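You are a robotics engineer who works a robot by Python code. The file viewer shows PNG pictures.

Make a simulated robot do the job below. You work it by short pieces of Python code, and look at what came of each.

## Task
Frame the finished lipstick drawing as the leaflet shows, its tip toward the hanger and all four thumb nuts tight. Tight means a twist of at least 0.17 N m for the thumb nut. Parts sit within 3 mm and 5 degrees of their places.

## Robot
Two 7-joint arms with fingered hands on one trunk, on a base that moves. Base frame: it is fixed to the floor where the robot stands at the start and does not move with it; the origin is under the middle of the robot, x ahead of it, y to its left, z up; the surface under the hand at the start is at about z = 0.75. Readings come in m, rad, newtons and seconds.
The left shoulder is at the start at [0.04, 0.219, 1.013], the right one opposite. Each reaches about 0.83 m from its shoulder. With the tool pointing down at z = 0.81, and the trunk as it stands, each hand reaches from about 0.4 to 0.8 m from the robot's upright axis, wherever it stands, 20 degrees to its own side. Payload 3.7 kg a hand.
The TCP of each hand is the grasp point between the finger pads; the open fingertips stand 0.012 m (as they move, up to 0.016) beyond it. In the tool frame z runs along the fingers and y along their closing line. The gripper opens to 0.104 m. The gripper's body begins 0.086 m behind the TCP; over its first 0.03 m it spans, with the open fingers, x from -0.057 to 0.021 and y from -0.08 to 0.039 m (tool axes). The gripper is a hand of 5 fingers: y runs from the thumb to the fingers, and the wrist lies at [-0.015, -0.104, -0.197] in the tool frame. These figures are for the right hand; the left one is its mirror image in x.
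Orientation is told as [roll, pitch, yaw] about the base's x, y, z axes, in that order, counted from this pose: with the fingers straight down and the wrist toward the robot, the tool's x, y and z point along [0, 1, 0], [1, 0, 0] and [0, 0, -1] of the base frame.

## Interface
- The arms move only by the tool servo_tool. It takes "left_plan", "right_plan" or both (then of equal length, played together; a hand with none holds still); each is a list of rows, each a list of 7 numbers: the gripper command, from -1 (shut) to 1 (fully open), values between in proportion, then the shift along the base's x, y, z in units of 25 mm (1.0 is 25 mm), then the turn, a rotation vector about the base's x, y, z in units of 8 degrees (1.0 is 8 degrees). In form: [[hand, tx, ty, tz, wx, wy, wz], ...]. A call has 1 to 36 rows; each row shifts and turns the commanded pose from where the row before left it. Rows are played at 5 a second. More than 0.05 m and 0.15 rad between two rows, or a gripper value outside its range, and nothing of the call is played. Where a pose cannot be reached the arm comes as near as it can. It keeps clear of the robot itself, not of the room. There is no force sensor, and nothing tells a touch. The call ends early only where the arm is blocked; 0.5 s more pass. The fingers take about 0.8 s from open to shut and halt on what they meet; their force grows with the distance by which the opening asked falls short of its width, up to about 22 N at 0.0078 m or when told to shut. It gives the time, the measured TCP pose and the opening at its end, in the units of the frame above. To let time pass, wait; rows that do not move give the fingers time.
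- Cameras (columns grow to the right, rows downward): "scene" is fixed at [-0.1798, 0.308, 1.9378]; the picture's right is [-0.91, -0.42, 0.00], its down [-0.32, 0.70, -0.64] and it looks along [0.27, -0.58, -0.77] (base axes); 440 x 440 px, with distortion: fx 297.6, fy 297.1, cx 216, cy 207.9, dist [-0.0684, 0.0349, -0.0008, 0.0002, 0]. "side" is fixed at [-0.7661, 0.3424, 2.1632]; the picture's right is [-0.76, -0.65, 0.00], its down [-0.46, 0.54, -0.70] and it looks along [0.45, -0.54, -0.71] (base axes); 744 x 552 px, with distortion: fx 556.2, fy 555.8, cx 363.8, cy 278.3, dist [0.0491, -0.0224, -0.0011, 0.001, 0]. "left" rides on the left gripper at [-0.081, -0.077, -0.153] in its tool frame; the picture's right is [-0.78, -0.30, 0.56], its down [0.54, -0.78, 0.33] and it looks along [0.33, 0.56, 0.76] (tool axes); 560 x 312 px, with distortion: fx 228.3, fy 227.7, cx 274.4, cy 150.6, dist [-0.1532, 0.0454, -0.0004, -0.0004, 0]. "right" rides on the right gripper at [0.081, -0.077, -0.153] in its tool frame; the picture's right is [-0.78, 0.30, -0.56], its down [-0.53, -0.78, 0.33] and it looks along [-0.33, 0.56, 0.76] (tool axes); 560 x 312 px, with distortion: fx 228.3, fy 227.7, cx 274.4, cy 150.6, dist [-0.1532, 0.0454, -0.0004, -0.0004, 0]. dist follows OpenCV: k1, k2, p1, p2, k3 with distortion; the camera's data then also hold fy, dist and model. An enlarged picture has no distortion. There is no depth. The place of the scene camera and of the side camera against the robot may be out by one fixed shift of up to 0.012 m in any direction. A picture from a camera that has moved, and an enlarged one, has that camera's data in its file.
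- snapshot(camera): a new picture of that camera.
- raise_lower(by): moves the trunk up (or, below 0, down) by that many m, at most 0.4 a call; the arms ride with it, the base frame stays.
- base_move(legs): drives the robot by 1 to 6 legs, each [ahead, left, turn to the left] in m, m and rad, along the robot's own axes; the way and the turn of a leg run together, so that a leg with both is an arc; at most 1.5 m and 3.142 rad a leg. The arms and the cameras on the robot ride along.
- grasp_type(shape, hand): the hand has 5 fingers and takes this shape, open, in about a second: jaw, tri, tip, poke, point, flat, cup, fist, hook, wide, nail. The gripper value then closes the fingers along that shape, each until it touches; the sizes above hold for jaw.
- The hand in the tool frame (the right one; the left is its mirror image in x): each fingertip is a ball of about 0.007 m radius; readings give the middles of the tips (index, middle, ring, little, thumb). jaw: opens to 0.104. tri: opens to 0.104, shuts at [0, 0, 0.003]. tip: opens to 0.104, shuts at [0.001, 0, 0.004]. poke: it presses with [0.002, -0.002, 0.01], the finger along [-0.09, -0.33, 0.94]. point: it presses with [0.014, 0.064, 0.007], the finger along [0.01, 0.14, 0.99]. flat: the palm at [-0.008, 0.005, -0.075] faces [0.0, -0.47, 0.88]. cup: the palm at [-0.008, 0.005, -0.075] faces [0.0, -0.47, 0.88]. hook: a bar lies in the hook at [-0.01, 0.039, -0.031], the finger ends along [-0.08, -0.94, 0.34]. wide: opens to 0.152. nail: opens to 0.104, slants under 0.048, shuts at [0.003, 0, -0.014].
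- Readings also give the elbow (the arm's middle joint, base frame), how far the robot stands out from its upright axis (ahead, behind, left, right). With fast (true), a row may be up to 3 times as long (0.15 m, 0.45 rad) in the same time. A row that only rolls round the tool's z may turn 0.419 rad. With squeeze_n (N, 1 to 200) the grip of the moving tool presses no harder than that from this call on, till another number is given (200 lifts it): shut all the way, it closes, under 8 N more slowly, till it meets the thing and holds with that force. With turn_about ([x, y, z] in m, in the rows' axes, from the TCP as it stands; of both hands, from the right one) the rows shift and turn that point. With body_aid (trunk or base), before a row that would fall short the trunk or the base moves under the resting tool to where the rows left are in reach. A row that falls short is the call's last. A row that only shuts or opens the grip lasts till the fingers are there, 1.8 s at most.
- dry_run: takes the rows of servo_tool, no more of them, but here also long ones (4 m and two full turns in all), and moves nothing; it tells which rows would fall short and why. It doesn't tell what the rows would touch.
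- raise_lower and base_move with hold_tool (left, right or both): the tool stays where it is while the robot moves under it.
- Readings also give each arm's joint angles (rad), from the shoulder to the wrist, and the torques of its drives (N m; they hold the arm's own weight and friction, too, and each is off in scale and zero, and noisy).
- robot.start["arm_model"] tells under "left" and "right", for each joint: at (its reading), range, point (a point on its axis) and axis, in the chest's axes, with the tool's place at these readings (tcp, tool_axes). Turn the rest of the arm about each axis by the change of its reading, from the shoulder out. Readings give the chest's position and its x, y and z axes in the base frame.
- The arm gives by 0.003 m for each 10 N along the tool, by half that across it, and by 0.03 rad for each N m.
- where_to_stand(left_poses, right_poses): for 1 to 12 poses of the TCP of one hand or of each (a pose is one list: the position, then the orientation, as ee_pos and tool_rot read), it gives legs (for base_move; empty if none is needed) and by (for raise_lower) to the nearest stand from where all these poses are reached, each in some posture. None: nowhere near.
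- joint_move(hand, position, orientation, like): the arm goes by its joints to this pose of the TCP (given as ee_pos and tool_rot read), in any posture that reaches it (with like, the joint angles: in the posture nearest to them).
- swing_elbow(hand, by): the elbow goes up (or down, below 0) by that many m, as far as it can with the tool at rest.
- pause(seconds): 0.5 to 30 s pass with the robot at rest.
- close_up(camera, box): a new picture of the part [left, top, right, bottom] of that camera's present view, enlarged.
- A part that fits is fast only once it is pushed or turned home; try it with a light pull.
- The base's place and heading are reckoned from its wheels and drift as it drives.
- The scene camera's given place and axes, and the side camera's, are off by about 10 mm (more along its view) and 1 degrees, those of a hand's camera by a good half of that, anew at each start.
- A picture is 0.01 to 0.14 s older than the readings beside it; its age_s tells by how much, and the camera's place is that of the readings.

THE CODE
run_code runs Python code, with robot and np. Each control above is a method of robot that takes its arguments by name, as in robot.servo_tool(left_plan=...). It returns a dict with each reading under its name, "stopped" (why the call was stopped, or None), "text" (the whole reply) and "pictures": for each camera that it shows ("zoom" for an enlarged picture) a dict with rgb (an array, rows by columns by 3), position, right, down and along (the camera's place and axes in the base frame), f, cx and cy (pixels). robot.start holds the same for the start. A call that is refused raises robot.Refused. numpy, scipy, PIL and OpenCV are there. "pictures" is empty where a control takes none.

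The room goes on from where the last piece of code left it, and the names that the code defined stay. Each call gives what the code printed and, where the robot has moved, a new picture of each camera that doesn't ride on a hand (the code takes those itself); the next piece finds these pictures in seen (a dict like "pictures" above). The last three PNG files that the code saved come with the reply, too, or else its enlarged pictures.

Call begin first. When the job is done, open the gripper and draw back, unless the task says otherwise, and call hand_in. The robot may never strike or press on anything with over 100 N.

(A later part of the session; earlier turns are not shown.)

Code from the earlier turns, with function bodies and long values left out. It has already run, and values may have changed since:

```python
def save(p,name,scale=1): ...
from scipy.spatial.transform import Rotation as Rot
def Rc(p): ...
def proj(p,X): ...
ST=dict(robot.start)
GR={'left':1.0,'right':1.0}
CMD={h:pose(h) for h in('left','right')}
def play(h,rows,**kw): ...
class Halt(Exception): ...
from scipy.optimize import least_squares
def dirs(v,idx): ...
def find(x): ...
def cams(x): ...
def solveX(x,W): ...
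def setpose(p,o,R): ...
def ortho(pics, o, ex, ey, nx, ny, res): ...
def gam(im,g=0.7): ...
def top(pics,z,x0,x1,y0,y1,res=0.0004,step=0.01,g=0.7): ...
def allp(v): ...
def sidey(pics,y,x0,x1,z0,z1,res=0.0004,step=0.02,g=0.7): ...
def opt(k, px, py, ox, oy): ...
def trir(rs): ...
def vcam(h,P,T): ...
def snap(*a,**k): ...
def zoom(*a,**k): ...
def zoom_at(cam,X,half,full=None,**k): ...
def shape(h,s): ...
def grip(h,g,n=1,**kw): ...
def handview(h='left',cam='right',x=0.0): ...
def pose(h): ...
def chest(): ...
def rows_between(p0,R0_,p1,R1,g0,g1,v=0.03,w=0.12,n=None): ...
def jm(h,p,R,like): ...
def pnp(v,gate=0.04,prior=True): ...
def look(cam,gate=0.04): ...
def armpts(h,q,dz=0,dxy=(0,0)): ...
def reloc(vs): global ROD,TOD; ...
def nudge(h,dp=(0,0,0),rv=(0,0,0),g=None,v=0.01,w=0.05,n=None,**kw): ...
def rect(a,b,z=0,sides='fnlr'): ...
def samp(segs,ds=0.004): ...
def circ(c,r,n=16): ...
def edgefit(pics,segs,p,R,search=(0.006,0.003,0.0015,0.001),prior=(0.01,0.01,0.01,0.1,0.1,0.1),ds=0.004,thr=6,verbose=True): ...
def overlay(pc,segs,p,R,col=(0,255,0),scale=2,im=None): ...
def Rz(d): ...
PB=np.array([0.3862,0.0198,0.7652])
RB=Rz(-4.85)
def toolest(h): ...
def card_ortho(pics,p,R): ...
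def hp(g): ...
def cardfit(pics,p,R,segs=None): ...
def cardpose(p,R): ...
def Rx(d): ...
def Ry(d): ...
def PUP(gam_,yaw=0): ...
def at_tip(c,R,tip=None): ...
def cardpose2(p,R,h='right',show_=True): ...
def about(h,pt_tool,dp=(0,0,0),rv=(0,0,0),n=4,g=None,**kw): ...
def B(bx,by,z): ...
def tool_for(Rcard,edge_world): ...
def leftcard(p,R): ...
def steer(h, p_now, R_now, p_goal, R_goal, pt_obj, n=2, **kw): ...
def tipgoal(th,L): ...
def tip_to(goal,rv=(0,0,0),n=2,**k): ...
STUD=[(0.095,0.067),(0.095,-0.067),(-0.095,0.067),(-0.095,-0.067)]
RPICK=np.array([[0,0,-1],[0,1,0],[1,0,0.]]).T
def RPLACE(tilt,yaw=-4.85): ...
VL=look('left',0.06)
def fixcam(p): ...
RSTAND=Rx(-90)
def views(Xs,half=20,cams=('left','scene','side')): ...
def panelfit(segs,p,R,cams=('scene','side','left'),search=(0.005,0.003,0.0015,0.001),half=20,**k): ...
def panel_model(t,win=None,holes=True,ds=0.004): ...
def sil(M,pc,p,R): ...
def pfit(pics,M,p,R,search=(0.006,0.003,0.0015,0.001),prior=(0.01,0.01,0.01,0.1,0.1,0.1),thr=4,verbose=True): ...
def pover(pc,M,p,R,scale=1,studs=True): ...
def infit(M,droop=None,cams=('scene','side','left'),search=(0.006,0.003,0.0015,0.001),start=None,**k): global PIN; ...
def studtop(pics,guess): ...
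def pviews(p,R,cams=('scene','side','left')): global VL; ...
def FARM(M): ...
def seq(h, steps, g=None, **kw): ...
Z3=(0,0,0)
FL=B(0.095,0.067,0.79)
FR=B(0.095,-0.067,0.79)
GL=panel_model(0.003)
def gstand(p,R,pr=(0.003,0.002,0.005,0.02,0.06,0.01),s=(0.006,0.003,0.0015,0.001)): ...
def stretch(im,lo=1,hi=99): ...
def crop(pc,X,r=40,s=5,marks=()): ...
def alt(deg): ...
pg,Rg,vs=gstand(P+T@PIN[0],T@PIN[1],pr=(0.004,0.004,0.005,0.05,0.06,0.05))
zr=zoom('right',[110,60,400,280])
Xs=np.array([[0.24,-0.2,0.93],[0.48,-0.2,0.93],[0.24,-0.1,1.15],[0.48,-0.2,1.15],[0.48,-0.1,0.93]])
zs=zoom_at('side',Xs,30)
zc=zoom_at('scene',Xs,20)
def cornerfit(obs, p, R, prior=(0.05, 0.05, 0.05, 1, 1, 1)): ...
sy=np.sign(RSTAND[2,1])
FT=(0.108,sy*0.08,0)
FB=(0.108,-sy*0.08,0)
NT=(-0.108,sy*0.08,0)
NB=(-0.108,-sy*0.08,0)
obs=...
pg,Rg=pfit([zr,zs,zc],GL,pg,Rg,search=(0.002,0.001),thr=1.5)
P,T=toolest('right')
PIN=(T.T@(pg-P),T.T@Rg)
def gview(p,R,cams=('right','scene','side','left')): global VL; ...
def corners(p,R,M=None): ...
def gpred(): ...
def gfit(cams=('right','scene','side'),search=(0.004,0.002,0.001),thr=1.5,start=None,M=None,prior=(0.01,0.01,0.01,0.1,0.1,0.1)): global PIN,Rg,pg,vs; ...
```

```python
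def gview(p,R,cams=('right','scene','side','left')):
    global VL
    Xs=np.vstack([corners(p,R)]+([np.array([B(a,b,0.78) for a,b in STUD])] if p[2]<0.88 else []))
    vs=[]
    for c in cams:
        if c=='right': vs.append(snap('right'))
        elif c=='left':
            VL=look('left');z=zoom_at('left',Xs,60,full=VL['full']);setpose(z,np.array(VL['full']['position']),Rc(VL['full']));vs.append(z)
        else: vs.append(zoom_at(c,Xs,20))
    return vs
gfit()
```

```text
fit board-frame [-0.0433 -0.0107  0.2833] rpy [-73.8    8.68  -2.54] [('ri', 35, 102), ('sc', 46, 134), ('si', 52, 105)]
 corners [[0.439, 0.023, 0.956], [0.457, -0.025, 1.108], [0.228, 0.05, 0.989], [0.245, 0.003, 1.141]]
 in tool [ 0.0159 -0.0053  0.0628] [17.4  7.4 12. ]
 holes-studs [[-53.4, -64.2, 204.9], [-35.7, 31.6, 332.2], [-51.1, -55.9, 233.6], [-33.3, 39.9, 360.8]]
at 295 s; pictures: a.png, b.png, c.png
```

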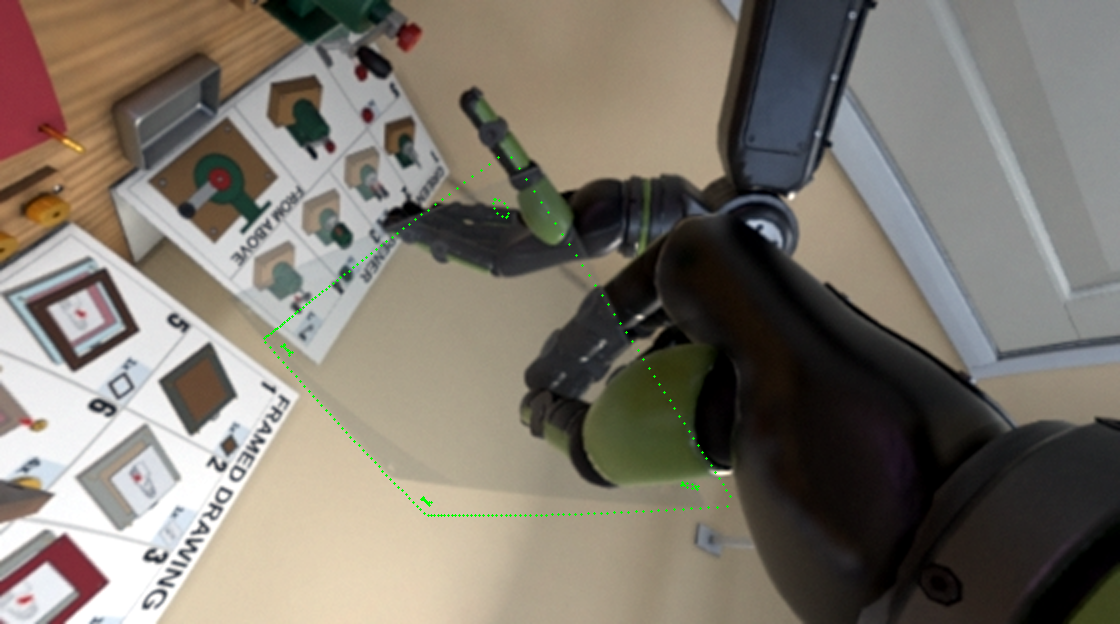

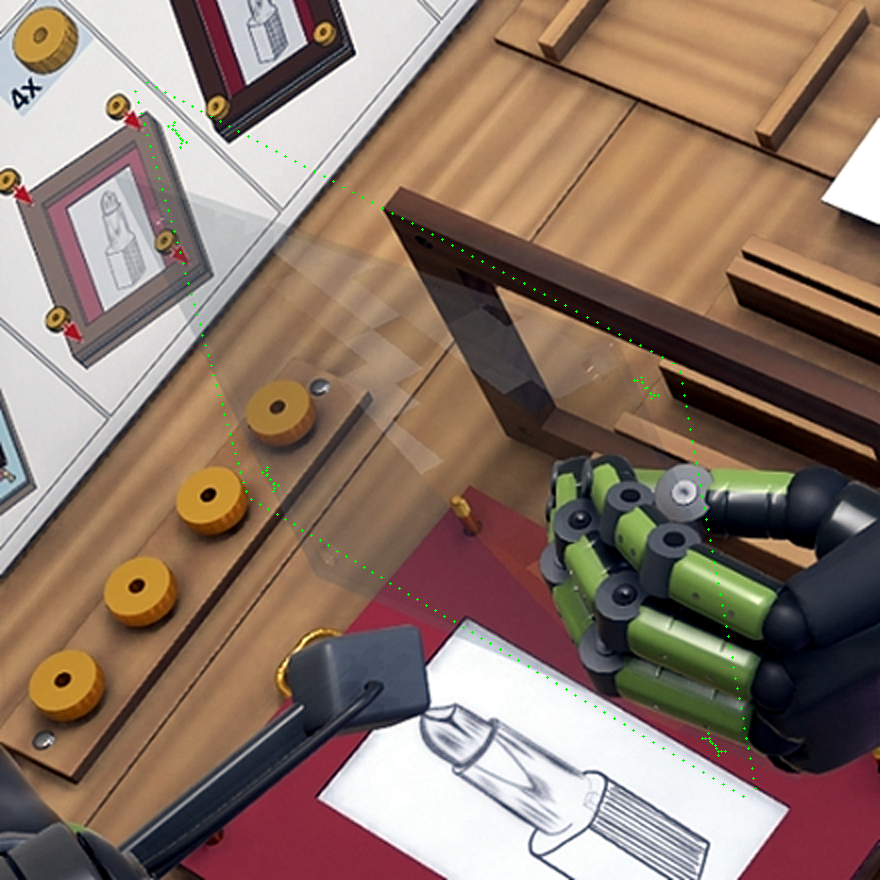

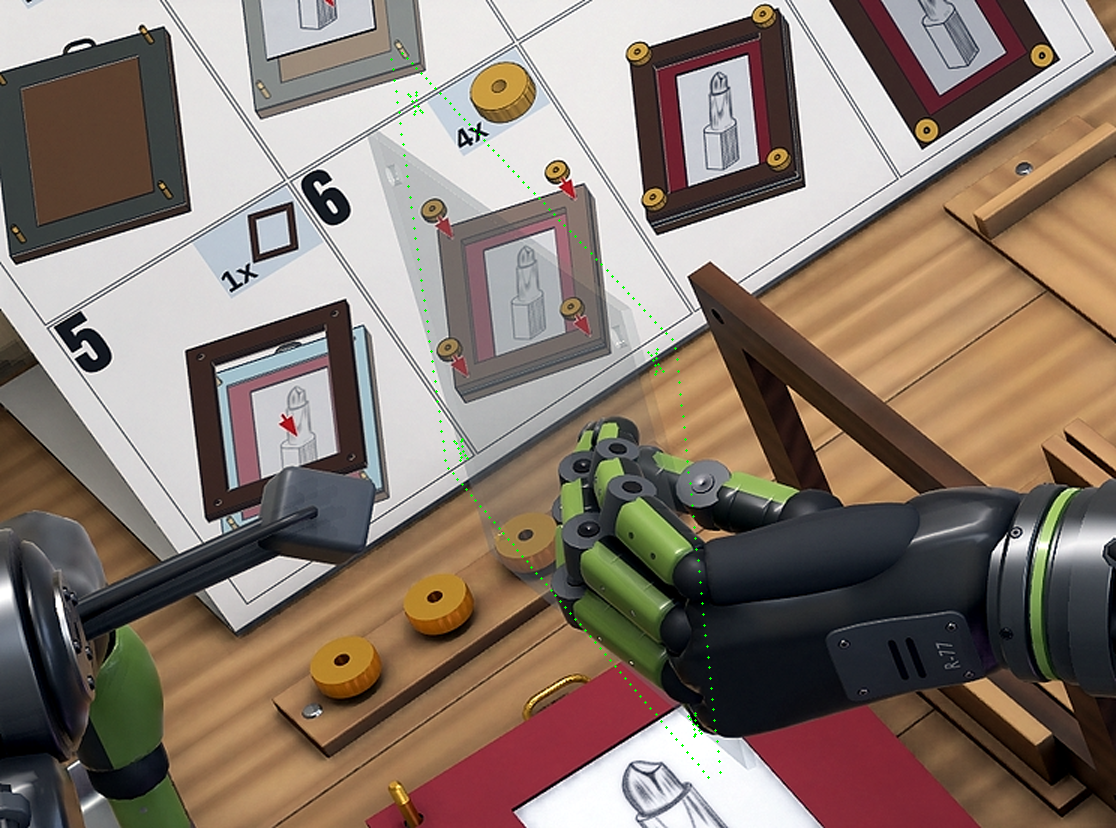

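```python
zr,zc,zs=vs
obs=[(zr,FT,(398,480),2),(zs,FT,(373,130),1.5),(zs,FB,(497,547),1.5),(zs,NT,(622,303),1.5),(zc,FT,(133,183),2),(zc,NT,(612,340),2),(zc,FB,(318,580),2)]
p,R=cornerfit(obs,pg,Rg)
print(p,np.degrees(Rot.from_matrix(R@RSTAND.T).as_rotvec()))
gfit(start=(p,R))
print(ST['right_fingertips'])
```

```text
res mm [[0.2, -1.6], [1.3, -0.6], [-0.9, 3.3], [0.1, 0.5], [-2.6, -4.5], [-0.1, -0.1], [1.8, -0.5]]
[0.3369 0.0181 1.0417] [13.8728 18.5502 -6.8466]
fit board-frame [-0.0478 -0.0063  0.2765] rpy [-77.53  18.65   0.67] [('ri', 19, 131), ('sc', 128, 203), ('si', 106, 193)]
 corners [[0.416, 0.029, 0.933], [0.464, -0.009, 1.081], [0.212, 0.044, 1.002], [0.26, 0.006, 1.15]]
 in tool [ 0.0225 -0.0004  0.0583] [13.9  4.  21.9]
 holes-studs [[-73.9, -59.4, 183.8], [-31.8, 46.1, 307.8], [-64.0, -61.5, 244.6], [-21.8, 44.0, 368.5]]
[[0.0057, 0.006, 0.0048], [-0.0098, 0.0056, 0.0032], [-0.0281, 0.0026, -0.0006], [-0.0428, 0.0035, -0.0132], [0.0007, -0.0062, 0.0018]]
at 295 s; pictures: a.png, b.png, c.png
```

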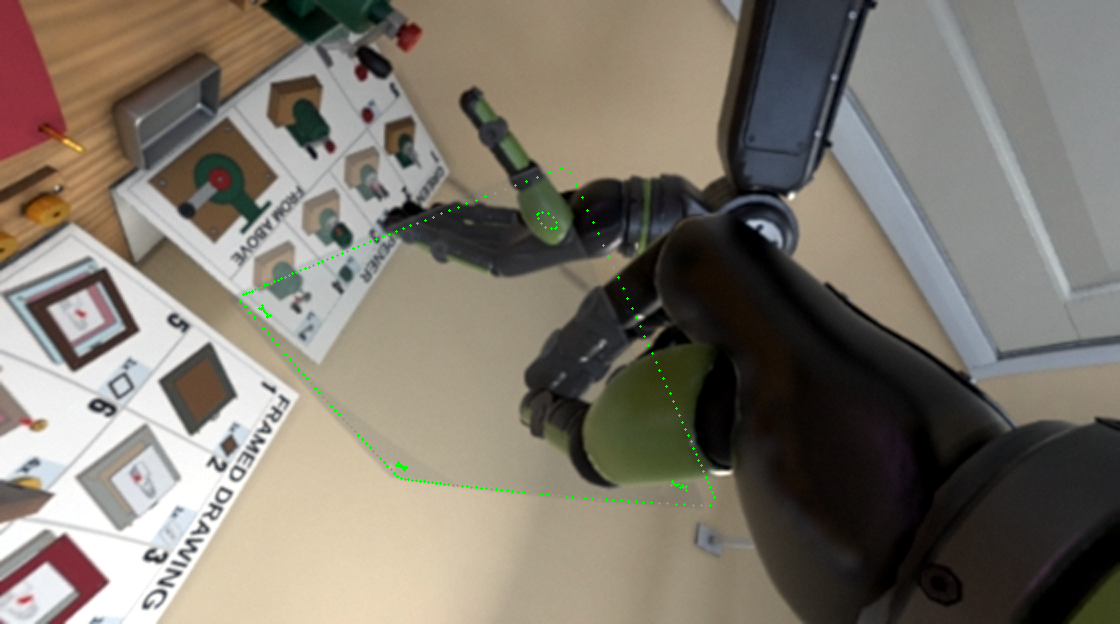

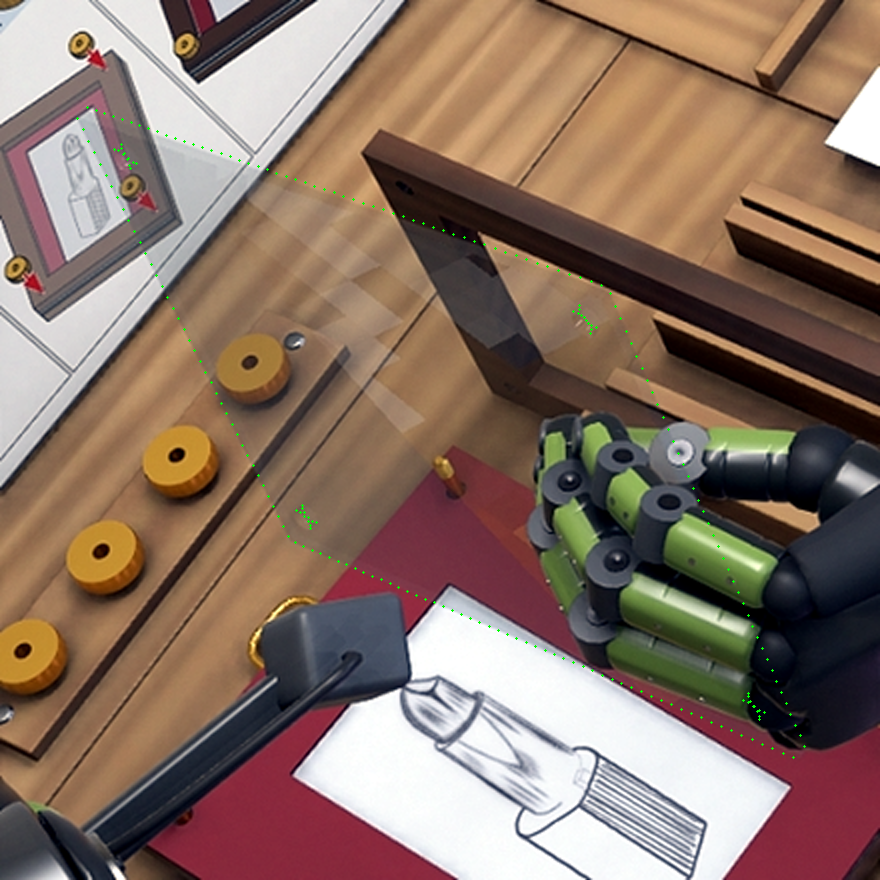

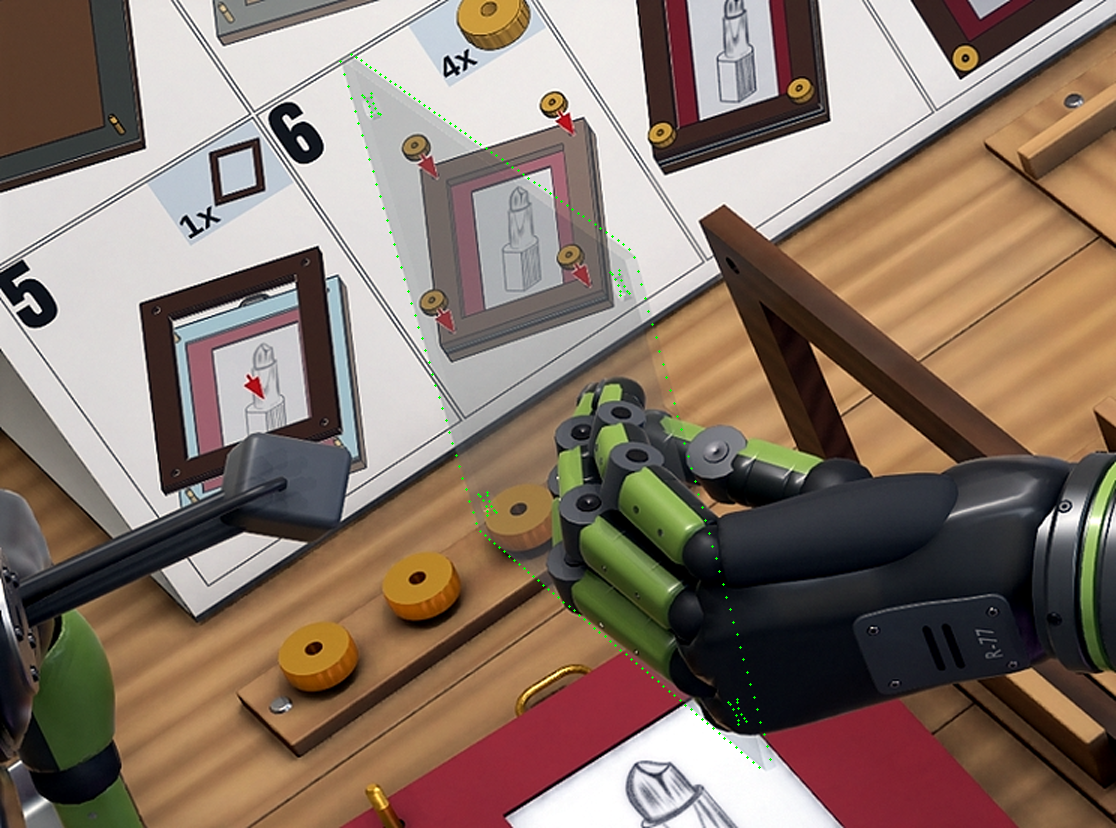

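```python
p0,R0_=pose('right')
print(p0,ST['right_joint angles'])
def dr(h,poses):
    p,R=pose(h);rows=[]
    for p1,R1 in poses:
        rows+=rows_between(p,R,np.array(p1),R1,GR[h],GR[h],v=0.05,w=0.2);p,R=np.array(p1),R1
    t=robot.dry_run(**{h+'_plan':rows})['text'];print(len(rows),t[:600])
for yaw in (-10,-20,-27,-35):
    dr('right',[((0.30,0.0,0.98),Rz(yaw/2)@Ry(-5)@Rx(45)@RPICK),((0.31,0.02,0.91),RPLACE(-10,yaw)),((0.32,0.02,0.83),RPLACE(-10,yaw)),((0.32,0.02,0.79),RPLACE(20,yaw))])
print(robot.start['arm_model']['right'])
```

```text
[0.2794 0.018  1.0608] [2.103, 0.541, -1.878, 2.007, 0.119, -0.745, 0.307]
13 every row is in reach
right fingertips at the last pose, as now bent (base frame): [[0.327, 0.021, 0.796], [0.322, 0.006, 0.795], [0.315, -0.011, 0.795], [0.301, -0.022, 0.799], [0.319, 0.017, 0.785]]
13 every row is in reach
right fingertips at the last pose, as now bent (base frame): [[0.327, 0.019, 0.796], [0.32, 0.006, 0.795], [0.31, -0.009, 0.795], [0.294, -0.019, 0.799], [0.319, 0.017, 0.785]]
14 every row is in reach
right fingertips at the last pose, as now bent (base frame): [[0.328, 0.018, 0.795], [0.319, 0.006, 0.795], [0.307, -0.008, 0.795], [0.29, -0.015, 0.799], [0.319, 0.017, 0.785]]
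15 every row is in reach
right fingertips at the last pose, as now bent (base frame): [[0.328, 0.017, 0.795], [0.317, 0.006, 0.795], [0.303, -0.006, 0.795], [0.286, -0.011, 0.799], [0.319, 0.017, 0.785]]
{'at': [1.60117, 0.79639, -0.89727, 1.77762, -1.95058, 1.83888, -2.35637], 'range': [[-1.15192, 2.96706], [-0.40143, 2.56563], [-2.56563, 2.56563], [0.03491, 2.51327], [-2.86234, 2.86234], [-2.00713, 2.00713], [-3.00197, 3.00197]], 'point': [[0.0379, -0.1499, 0.0008], [0.0379, -0.2184, 0.0008], [0.1044, -0.2864, 0.003], [0.2703, -0.4342, 0.021], [0.3221, -0.382, 0.0825], [0.3984, -0.2462, 0.2064], [0.4317, -0.2462, 0.1626]], 'axis': [[0.0, -1.0, 0.0007], [0.0325, -0.0007, -0.9995], [0.6989, -0.7148, 0.0232], [-0.471, -0.4356, 0.7671], [0.3832, 0.6822, 0.6227], [-0.5633, 0.7068, -0.4278], [0.6043, -0.0006, -0.7967]], 'slides': [False, False, False, False, False, False, False], 'tcp': [0.5035, -0.2313, 0.0095], 'tool_axes': [[-0.0001, 1.0, -0.0008], [1.0, 0.0001, 0.0032], [0.0032, -0.0008, -1.0]]}
at 295 s; pictures: scene, side
```

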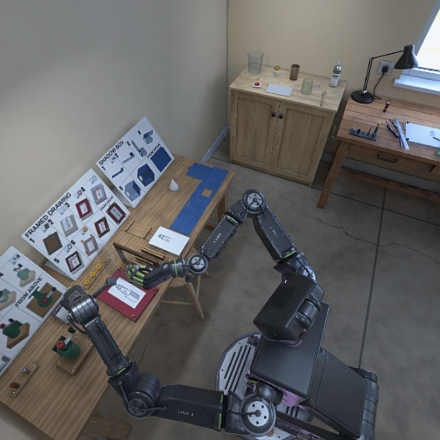

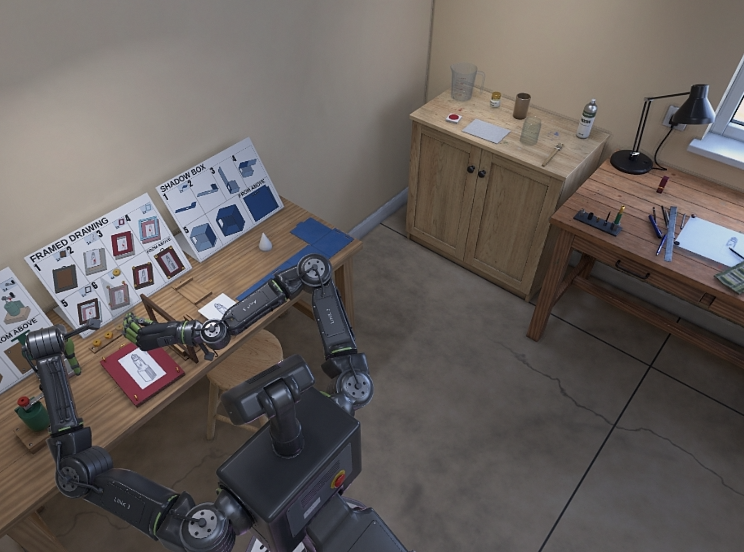

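```python
def path(h,poses,v=0.012,w=0.09,**kw):
    p,R=CMD[h];rows=[]
    for p1,R1 in poses:
        rows+=rows_between(p,R,np.array(p1),R1,GR[h],GR[h],v=v,w=w);p,R=np.array(p1),R1
    if len(rows)<=36:
        t=robot.dry_run(**{h+'_plan':rows})['text']
        if not t.startswith('every row'): raise Halt(t)
    r=play(h,rows,**kw);CMD[h]=(p,R);pm,Rm=pose(h)
    print(h,len(rows),'rows; at',pm,'err',((pm-p)*1000).round(1),np.degrees(Rot.from_matrix(Rm@R.T).as_rotvec()).round(2),'open',ST[h+'_opening'],'elbow',ST[h+'_elbow'])
    if r.get('stopped'): CMD[h]=pose(h);raise Halt(r['stopped'])
path('right',[((0.295,0.018,0.995),Rz(-12)@Ry(-10)@Rx(45)@RPICK),((0.31,0.02,0.925),RPLACE(-10,-27))],v=0.012,w=0.11)
p,R=gpred()
vs=gview(p,R,('right','scene','side'))
for v,nm,s in zip(vs,'abc',(2,2,1.5)): save({'rgb':pover({**v,'rgb':stretch(v['rgb'])},GL,p,R,s,False)},nm+'.png')
print(ST['right_fingertips'])
```

```text
right 16 rows; at [0.3125 0.0222 0.9252] err [2.5 2.2 0.2] [-0.21  0.29 -0.21] open 0.0 elbow [0.0401, -0.1801, 0.8439]
[[0.0091, 0.0045, 0.0045], [-0.0098, 0.0056, 0.0032], [-0.0278, 0.0044, -0.0007], [-0.0414, 0.0054, -0.013], [0.0006, -0.0075, 0.0023]]
at 299 s; pictures: scene, side, a.png, b.png, c.png
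```

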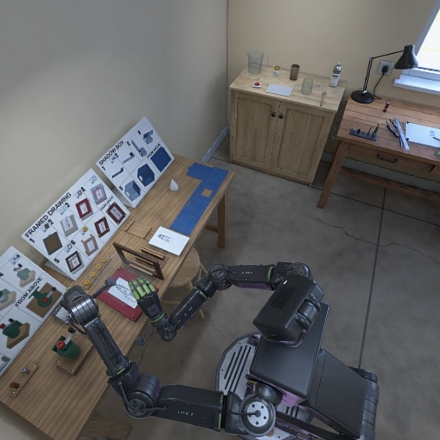

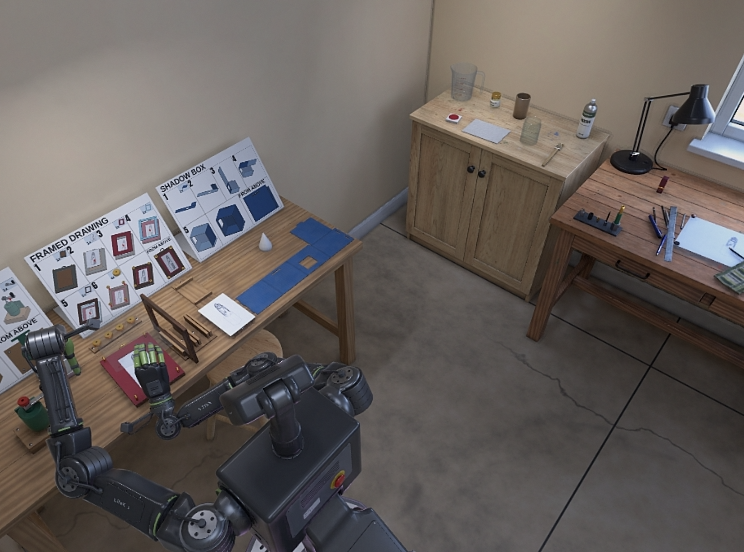

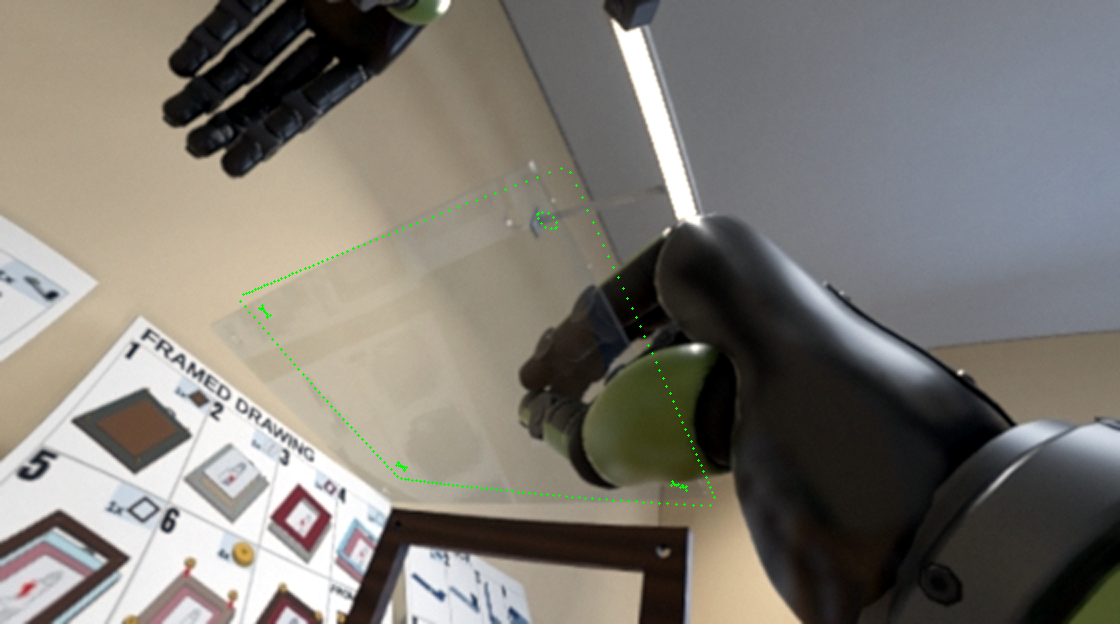

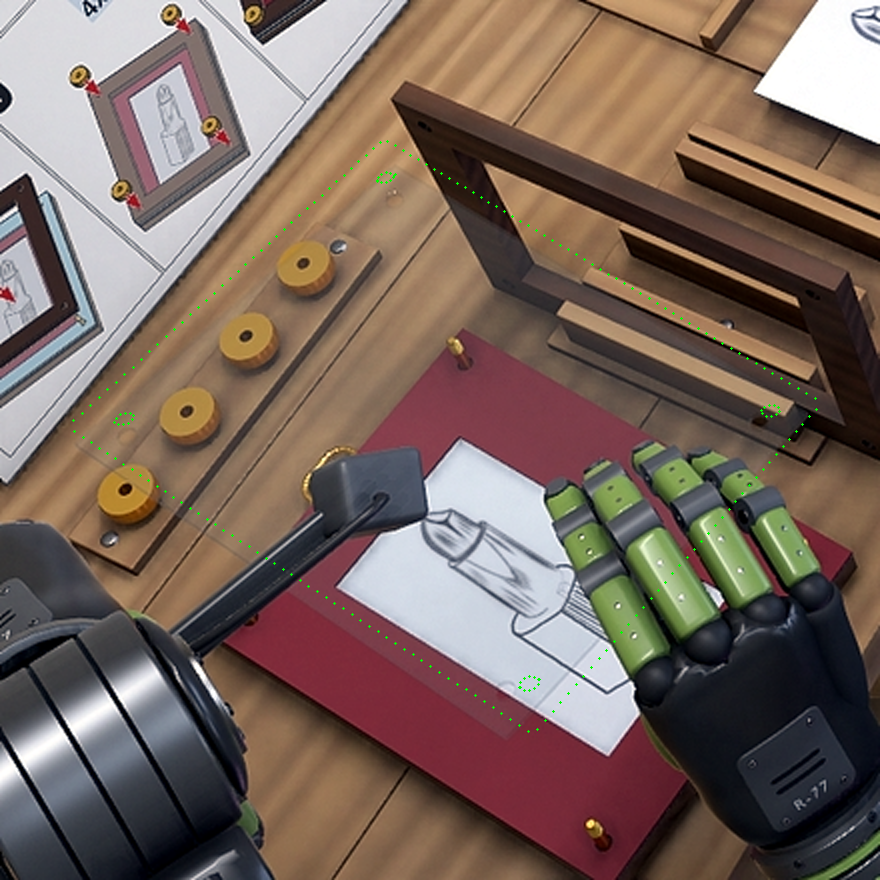

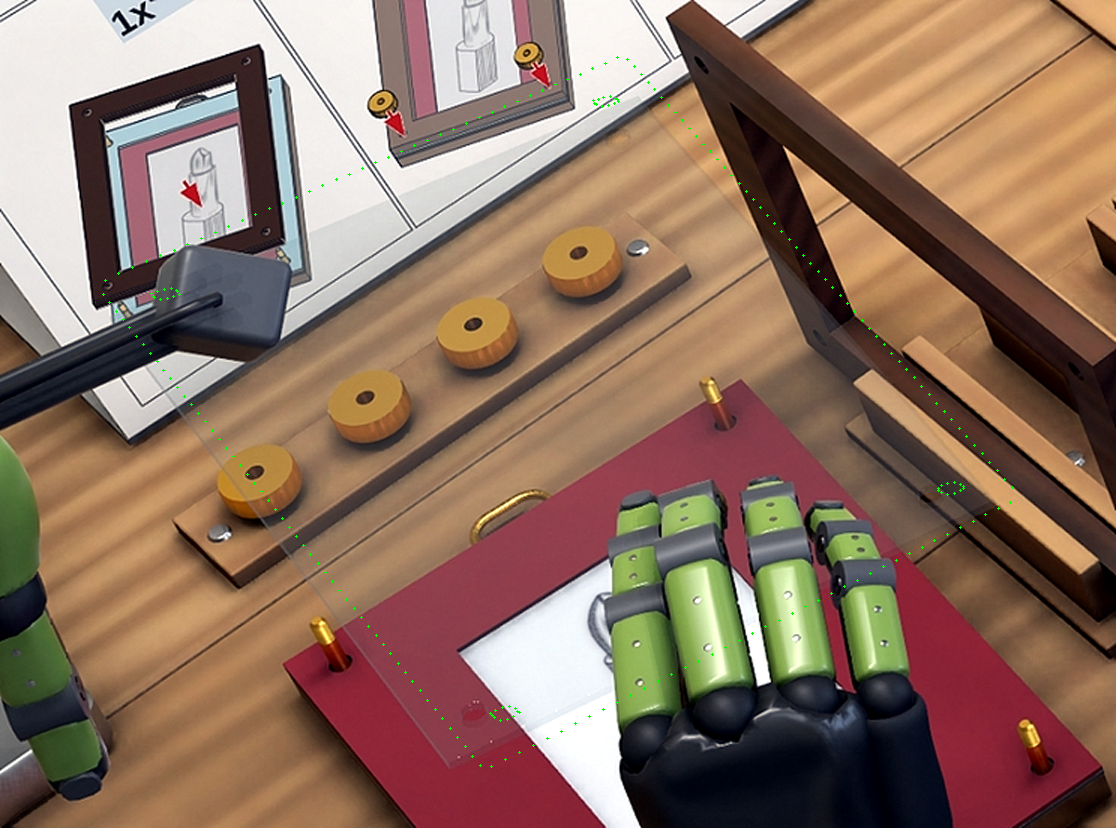

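```python
zr,zc,zs=vs
cFL,cFR,cNL,cNR=(0.108,0.08,0),(0.108,-0.08,0),(-0.108,0.08,0),(-0.108,-0.08,0)
hFL,hFR,hNL,hNR=[(a,b,0) for a,b in STUD]
obs=[(zr,cFL,(212,323),2),(zr,hFL,(237,338),2),(zr,hNL,(512,223),2),(zc,hFL,(126,436),2),(zc,hFR,(394,196),2),(zc,hNL,(507,688),2),(zc,hNR,(761,420),2),(zs,hNL,(473,713),1.5),(zs,hFR,(632,133),1.5)]
p,R=cornerfit(obs,p,R)
print(p,Rot.from_matrix(RB.T@R).as_euler('xyz',degrees=True))
gfit(start=(p,R),search=(0.002,0.001))
```

```text
res mm [[-0.1, 1.1], [0.4, 0.3], [1.0, -0.7], [0.2, -1.8], [-0.1, 0.0], [-0.4, 0.3], [-0.7, 0.2], [1.3, 0.4], [-3.9, 0.2]]
[0.3776 0.0185 0.9246] [ 9.3843 -0.2726 -1.9121]
fit board-frame [-0.0087 -0.001   0.1601] rpy [ 9.19  0.04 -1.9 ] [('ri', 139, 194), ('sc', 94, 209), ('si', 141, 192)]
 corners [[0.494, 0.085, 0.938], [0.475, -0.072, 0.912], [0.28, 0.111, 0.938], [0.261, -0.046, 0.913]]
 in tool [ 0.0274 -0.0101  0.0598] [12.9  9.1 20.7]
 holes-studs [[-6.5, -4.8, 169.3], [-10.9, -3.1, 147.9], [-6.4, 1.5, 169.4], [-10.8, 3.3, 148.0]]
at 299 s; pictures: a.png, b.png, c.png
```

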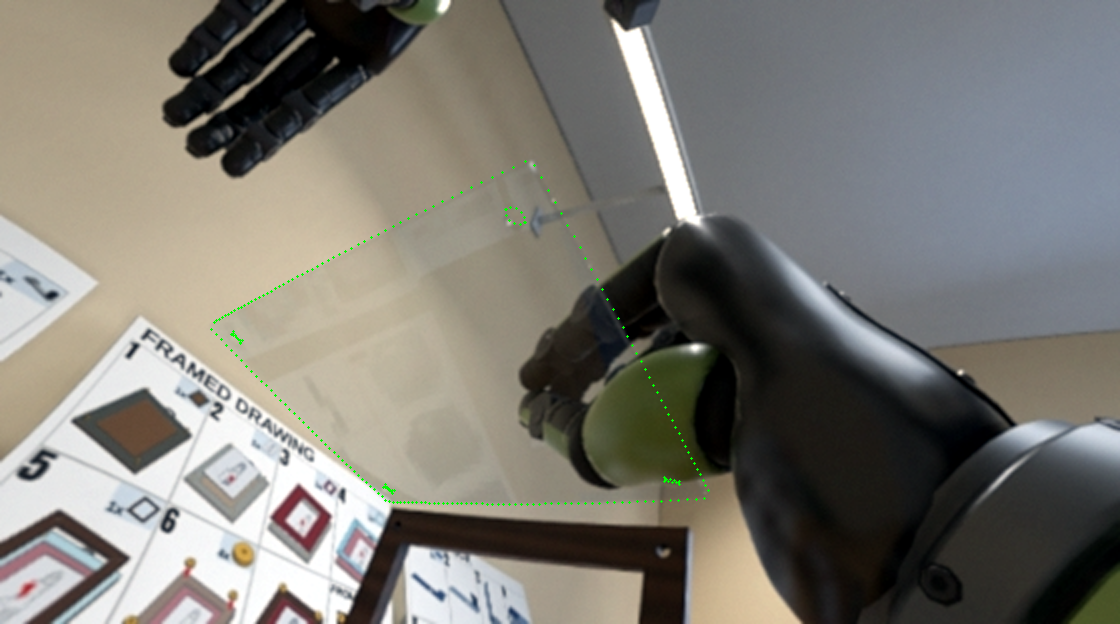

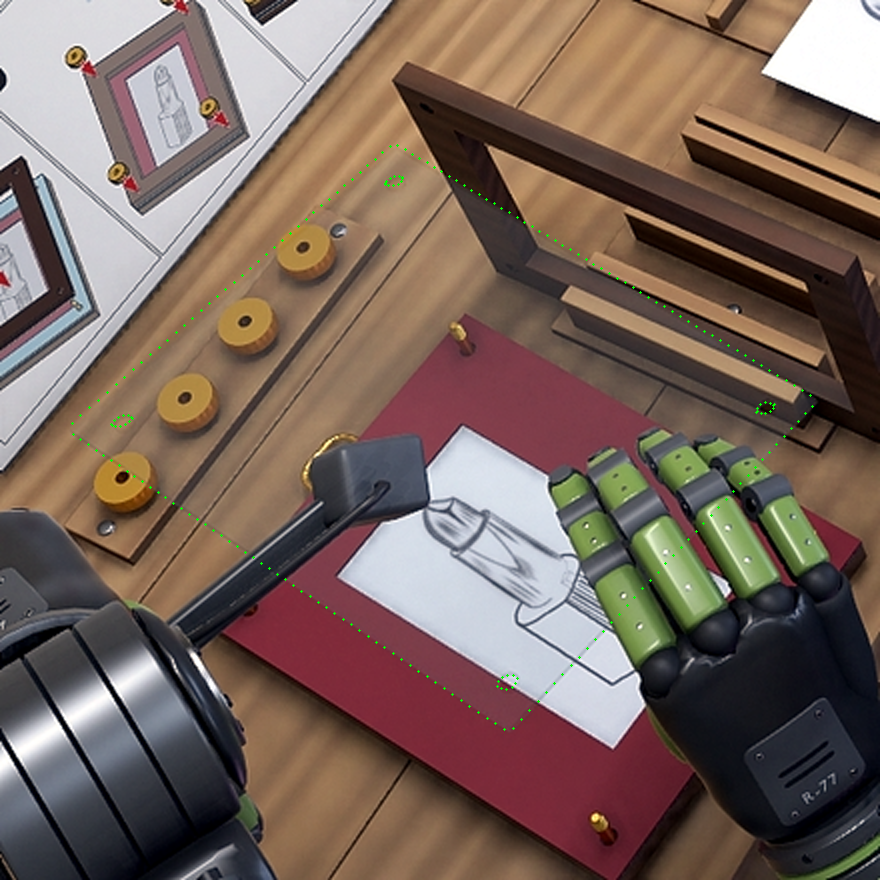

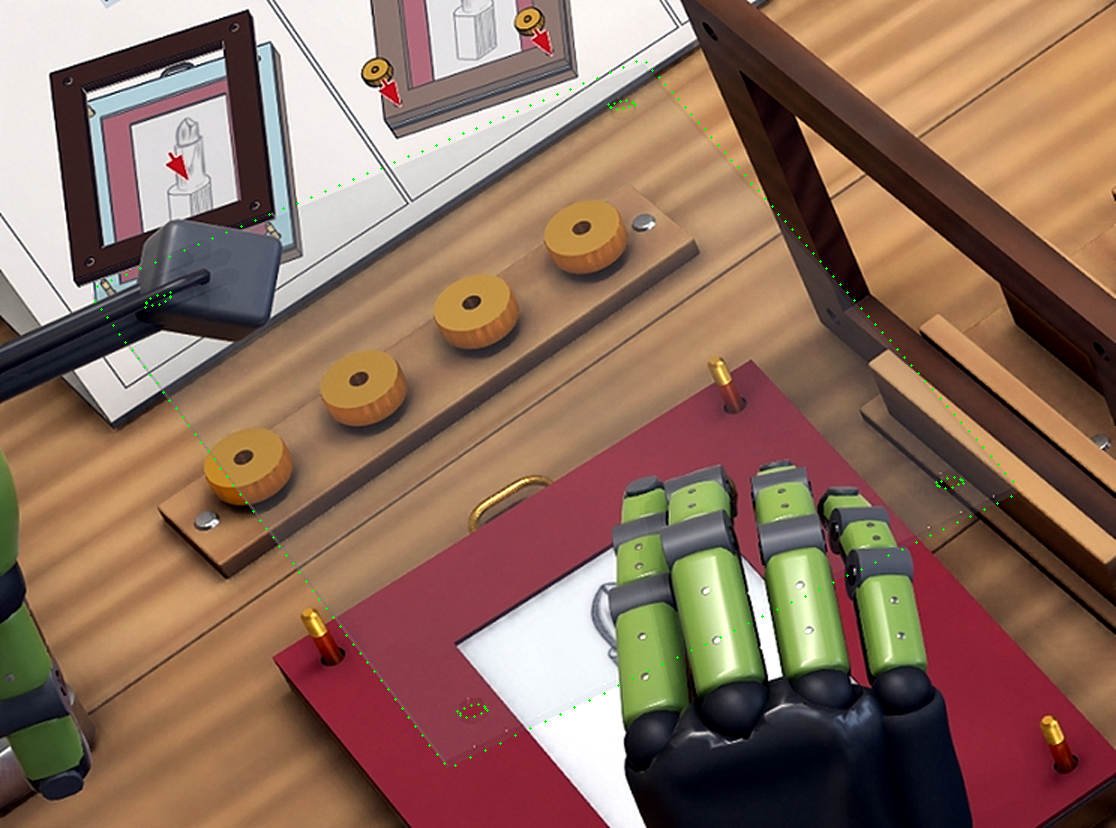

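```python
print(FL,FR,Z3)
Rgoal=RB@Ry(12)
pt=np.array([0.095,0,-0.0015])
P,T=toolest('right');Q=Rgoal@Rg.T;w=pg+Rg@pt
for zt in (0.815,0.77):
    Pn=B(0.095,0,zt)+Q@(P-w);Tn=Q@T
    print('TCP',Pn,'cam',Pn+Tn@np.array([0.081,-0.077,-0.153]),'wrist',Pn+Tn@np.array([-0.015,-0.104,-0.197]),'base',Pn+Tn@np.array([0,-0.083,-0.125]),'thumb',Pn+Tn@np.array([0,-0.04,-0.05]))
steer('right',pg,Rg,B(0.095,0,0.815),Rgoal,pt,n=14)
gfit(search=(0.004,0.002,0.001),cams=('left','scene','side','right'))
```

```text
[0.4865 0.0785 0.79  ] [ 0.4752 -0.055   0.79  ] (0, 0, 0)
TCP [0.3236 0.0206 0.8507] cam [0.2092 0.1363 0.7535] wrist [0.1299 0.0618 0.7476] base [0.2033 0.0516 0.7666] thumb [0.2751 0.0315 0.8104]
TCP [0.3236 0.0206 0.8057] cam [0.2092 0.1363 0.7085] wrist [0.1299 0.0618 0.7026] base [0.2033 0.0516 0.7216] thumb [0.2751 0.0315 0.7654]
right at [0.3247 0.0192 0.8497] err mm [ 2.2  1.6 -0.8] deg [ 0.05  0.12 -0.11] open 0.0
pnp inl 242 / 286 corr [-1.  -0.3 -1.1  1.2  0.2  0.5] sd [0.19 0.18 0.22 0.23 0.53 0.31]
 tool by vision [0.3835 0.1627 0.9801] [  0.09  -4.99 -14.97]  read [0.3845 0.1629 0.9803]
fit board-frame [ 0.0026 -0.0002  0.0705] rpy [-1.4  11.13 -0.42] [('le', 69, 171), ('sc', 88, 164), ('si', 87, 131), ('ri', 26, 100)]
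 corners [[0.501, 0.089, 0.813], [0.487, -0.07, 0.817], [0.29, 0.109, 0.855], [0.276, -0.051, 0.858]]
 in tool [ 0.0286 -0.0105  0.0595] [11.3  8.5 20. ]
 holes-studs [[0.7, -1.0, 49.1], [0.3, -0.9, 52.3], [4.3, 0.4, 85.7], [3.9, 0.4, 88.9]]
at 303 s; pictures: scene, side, a.png, b.png, c.png
```

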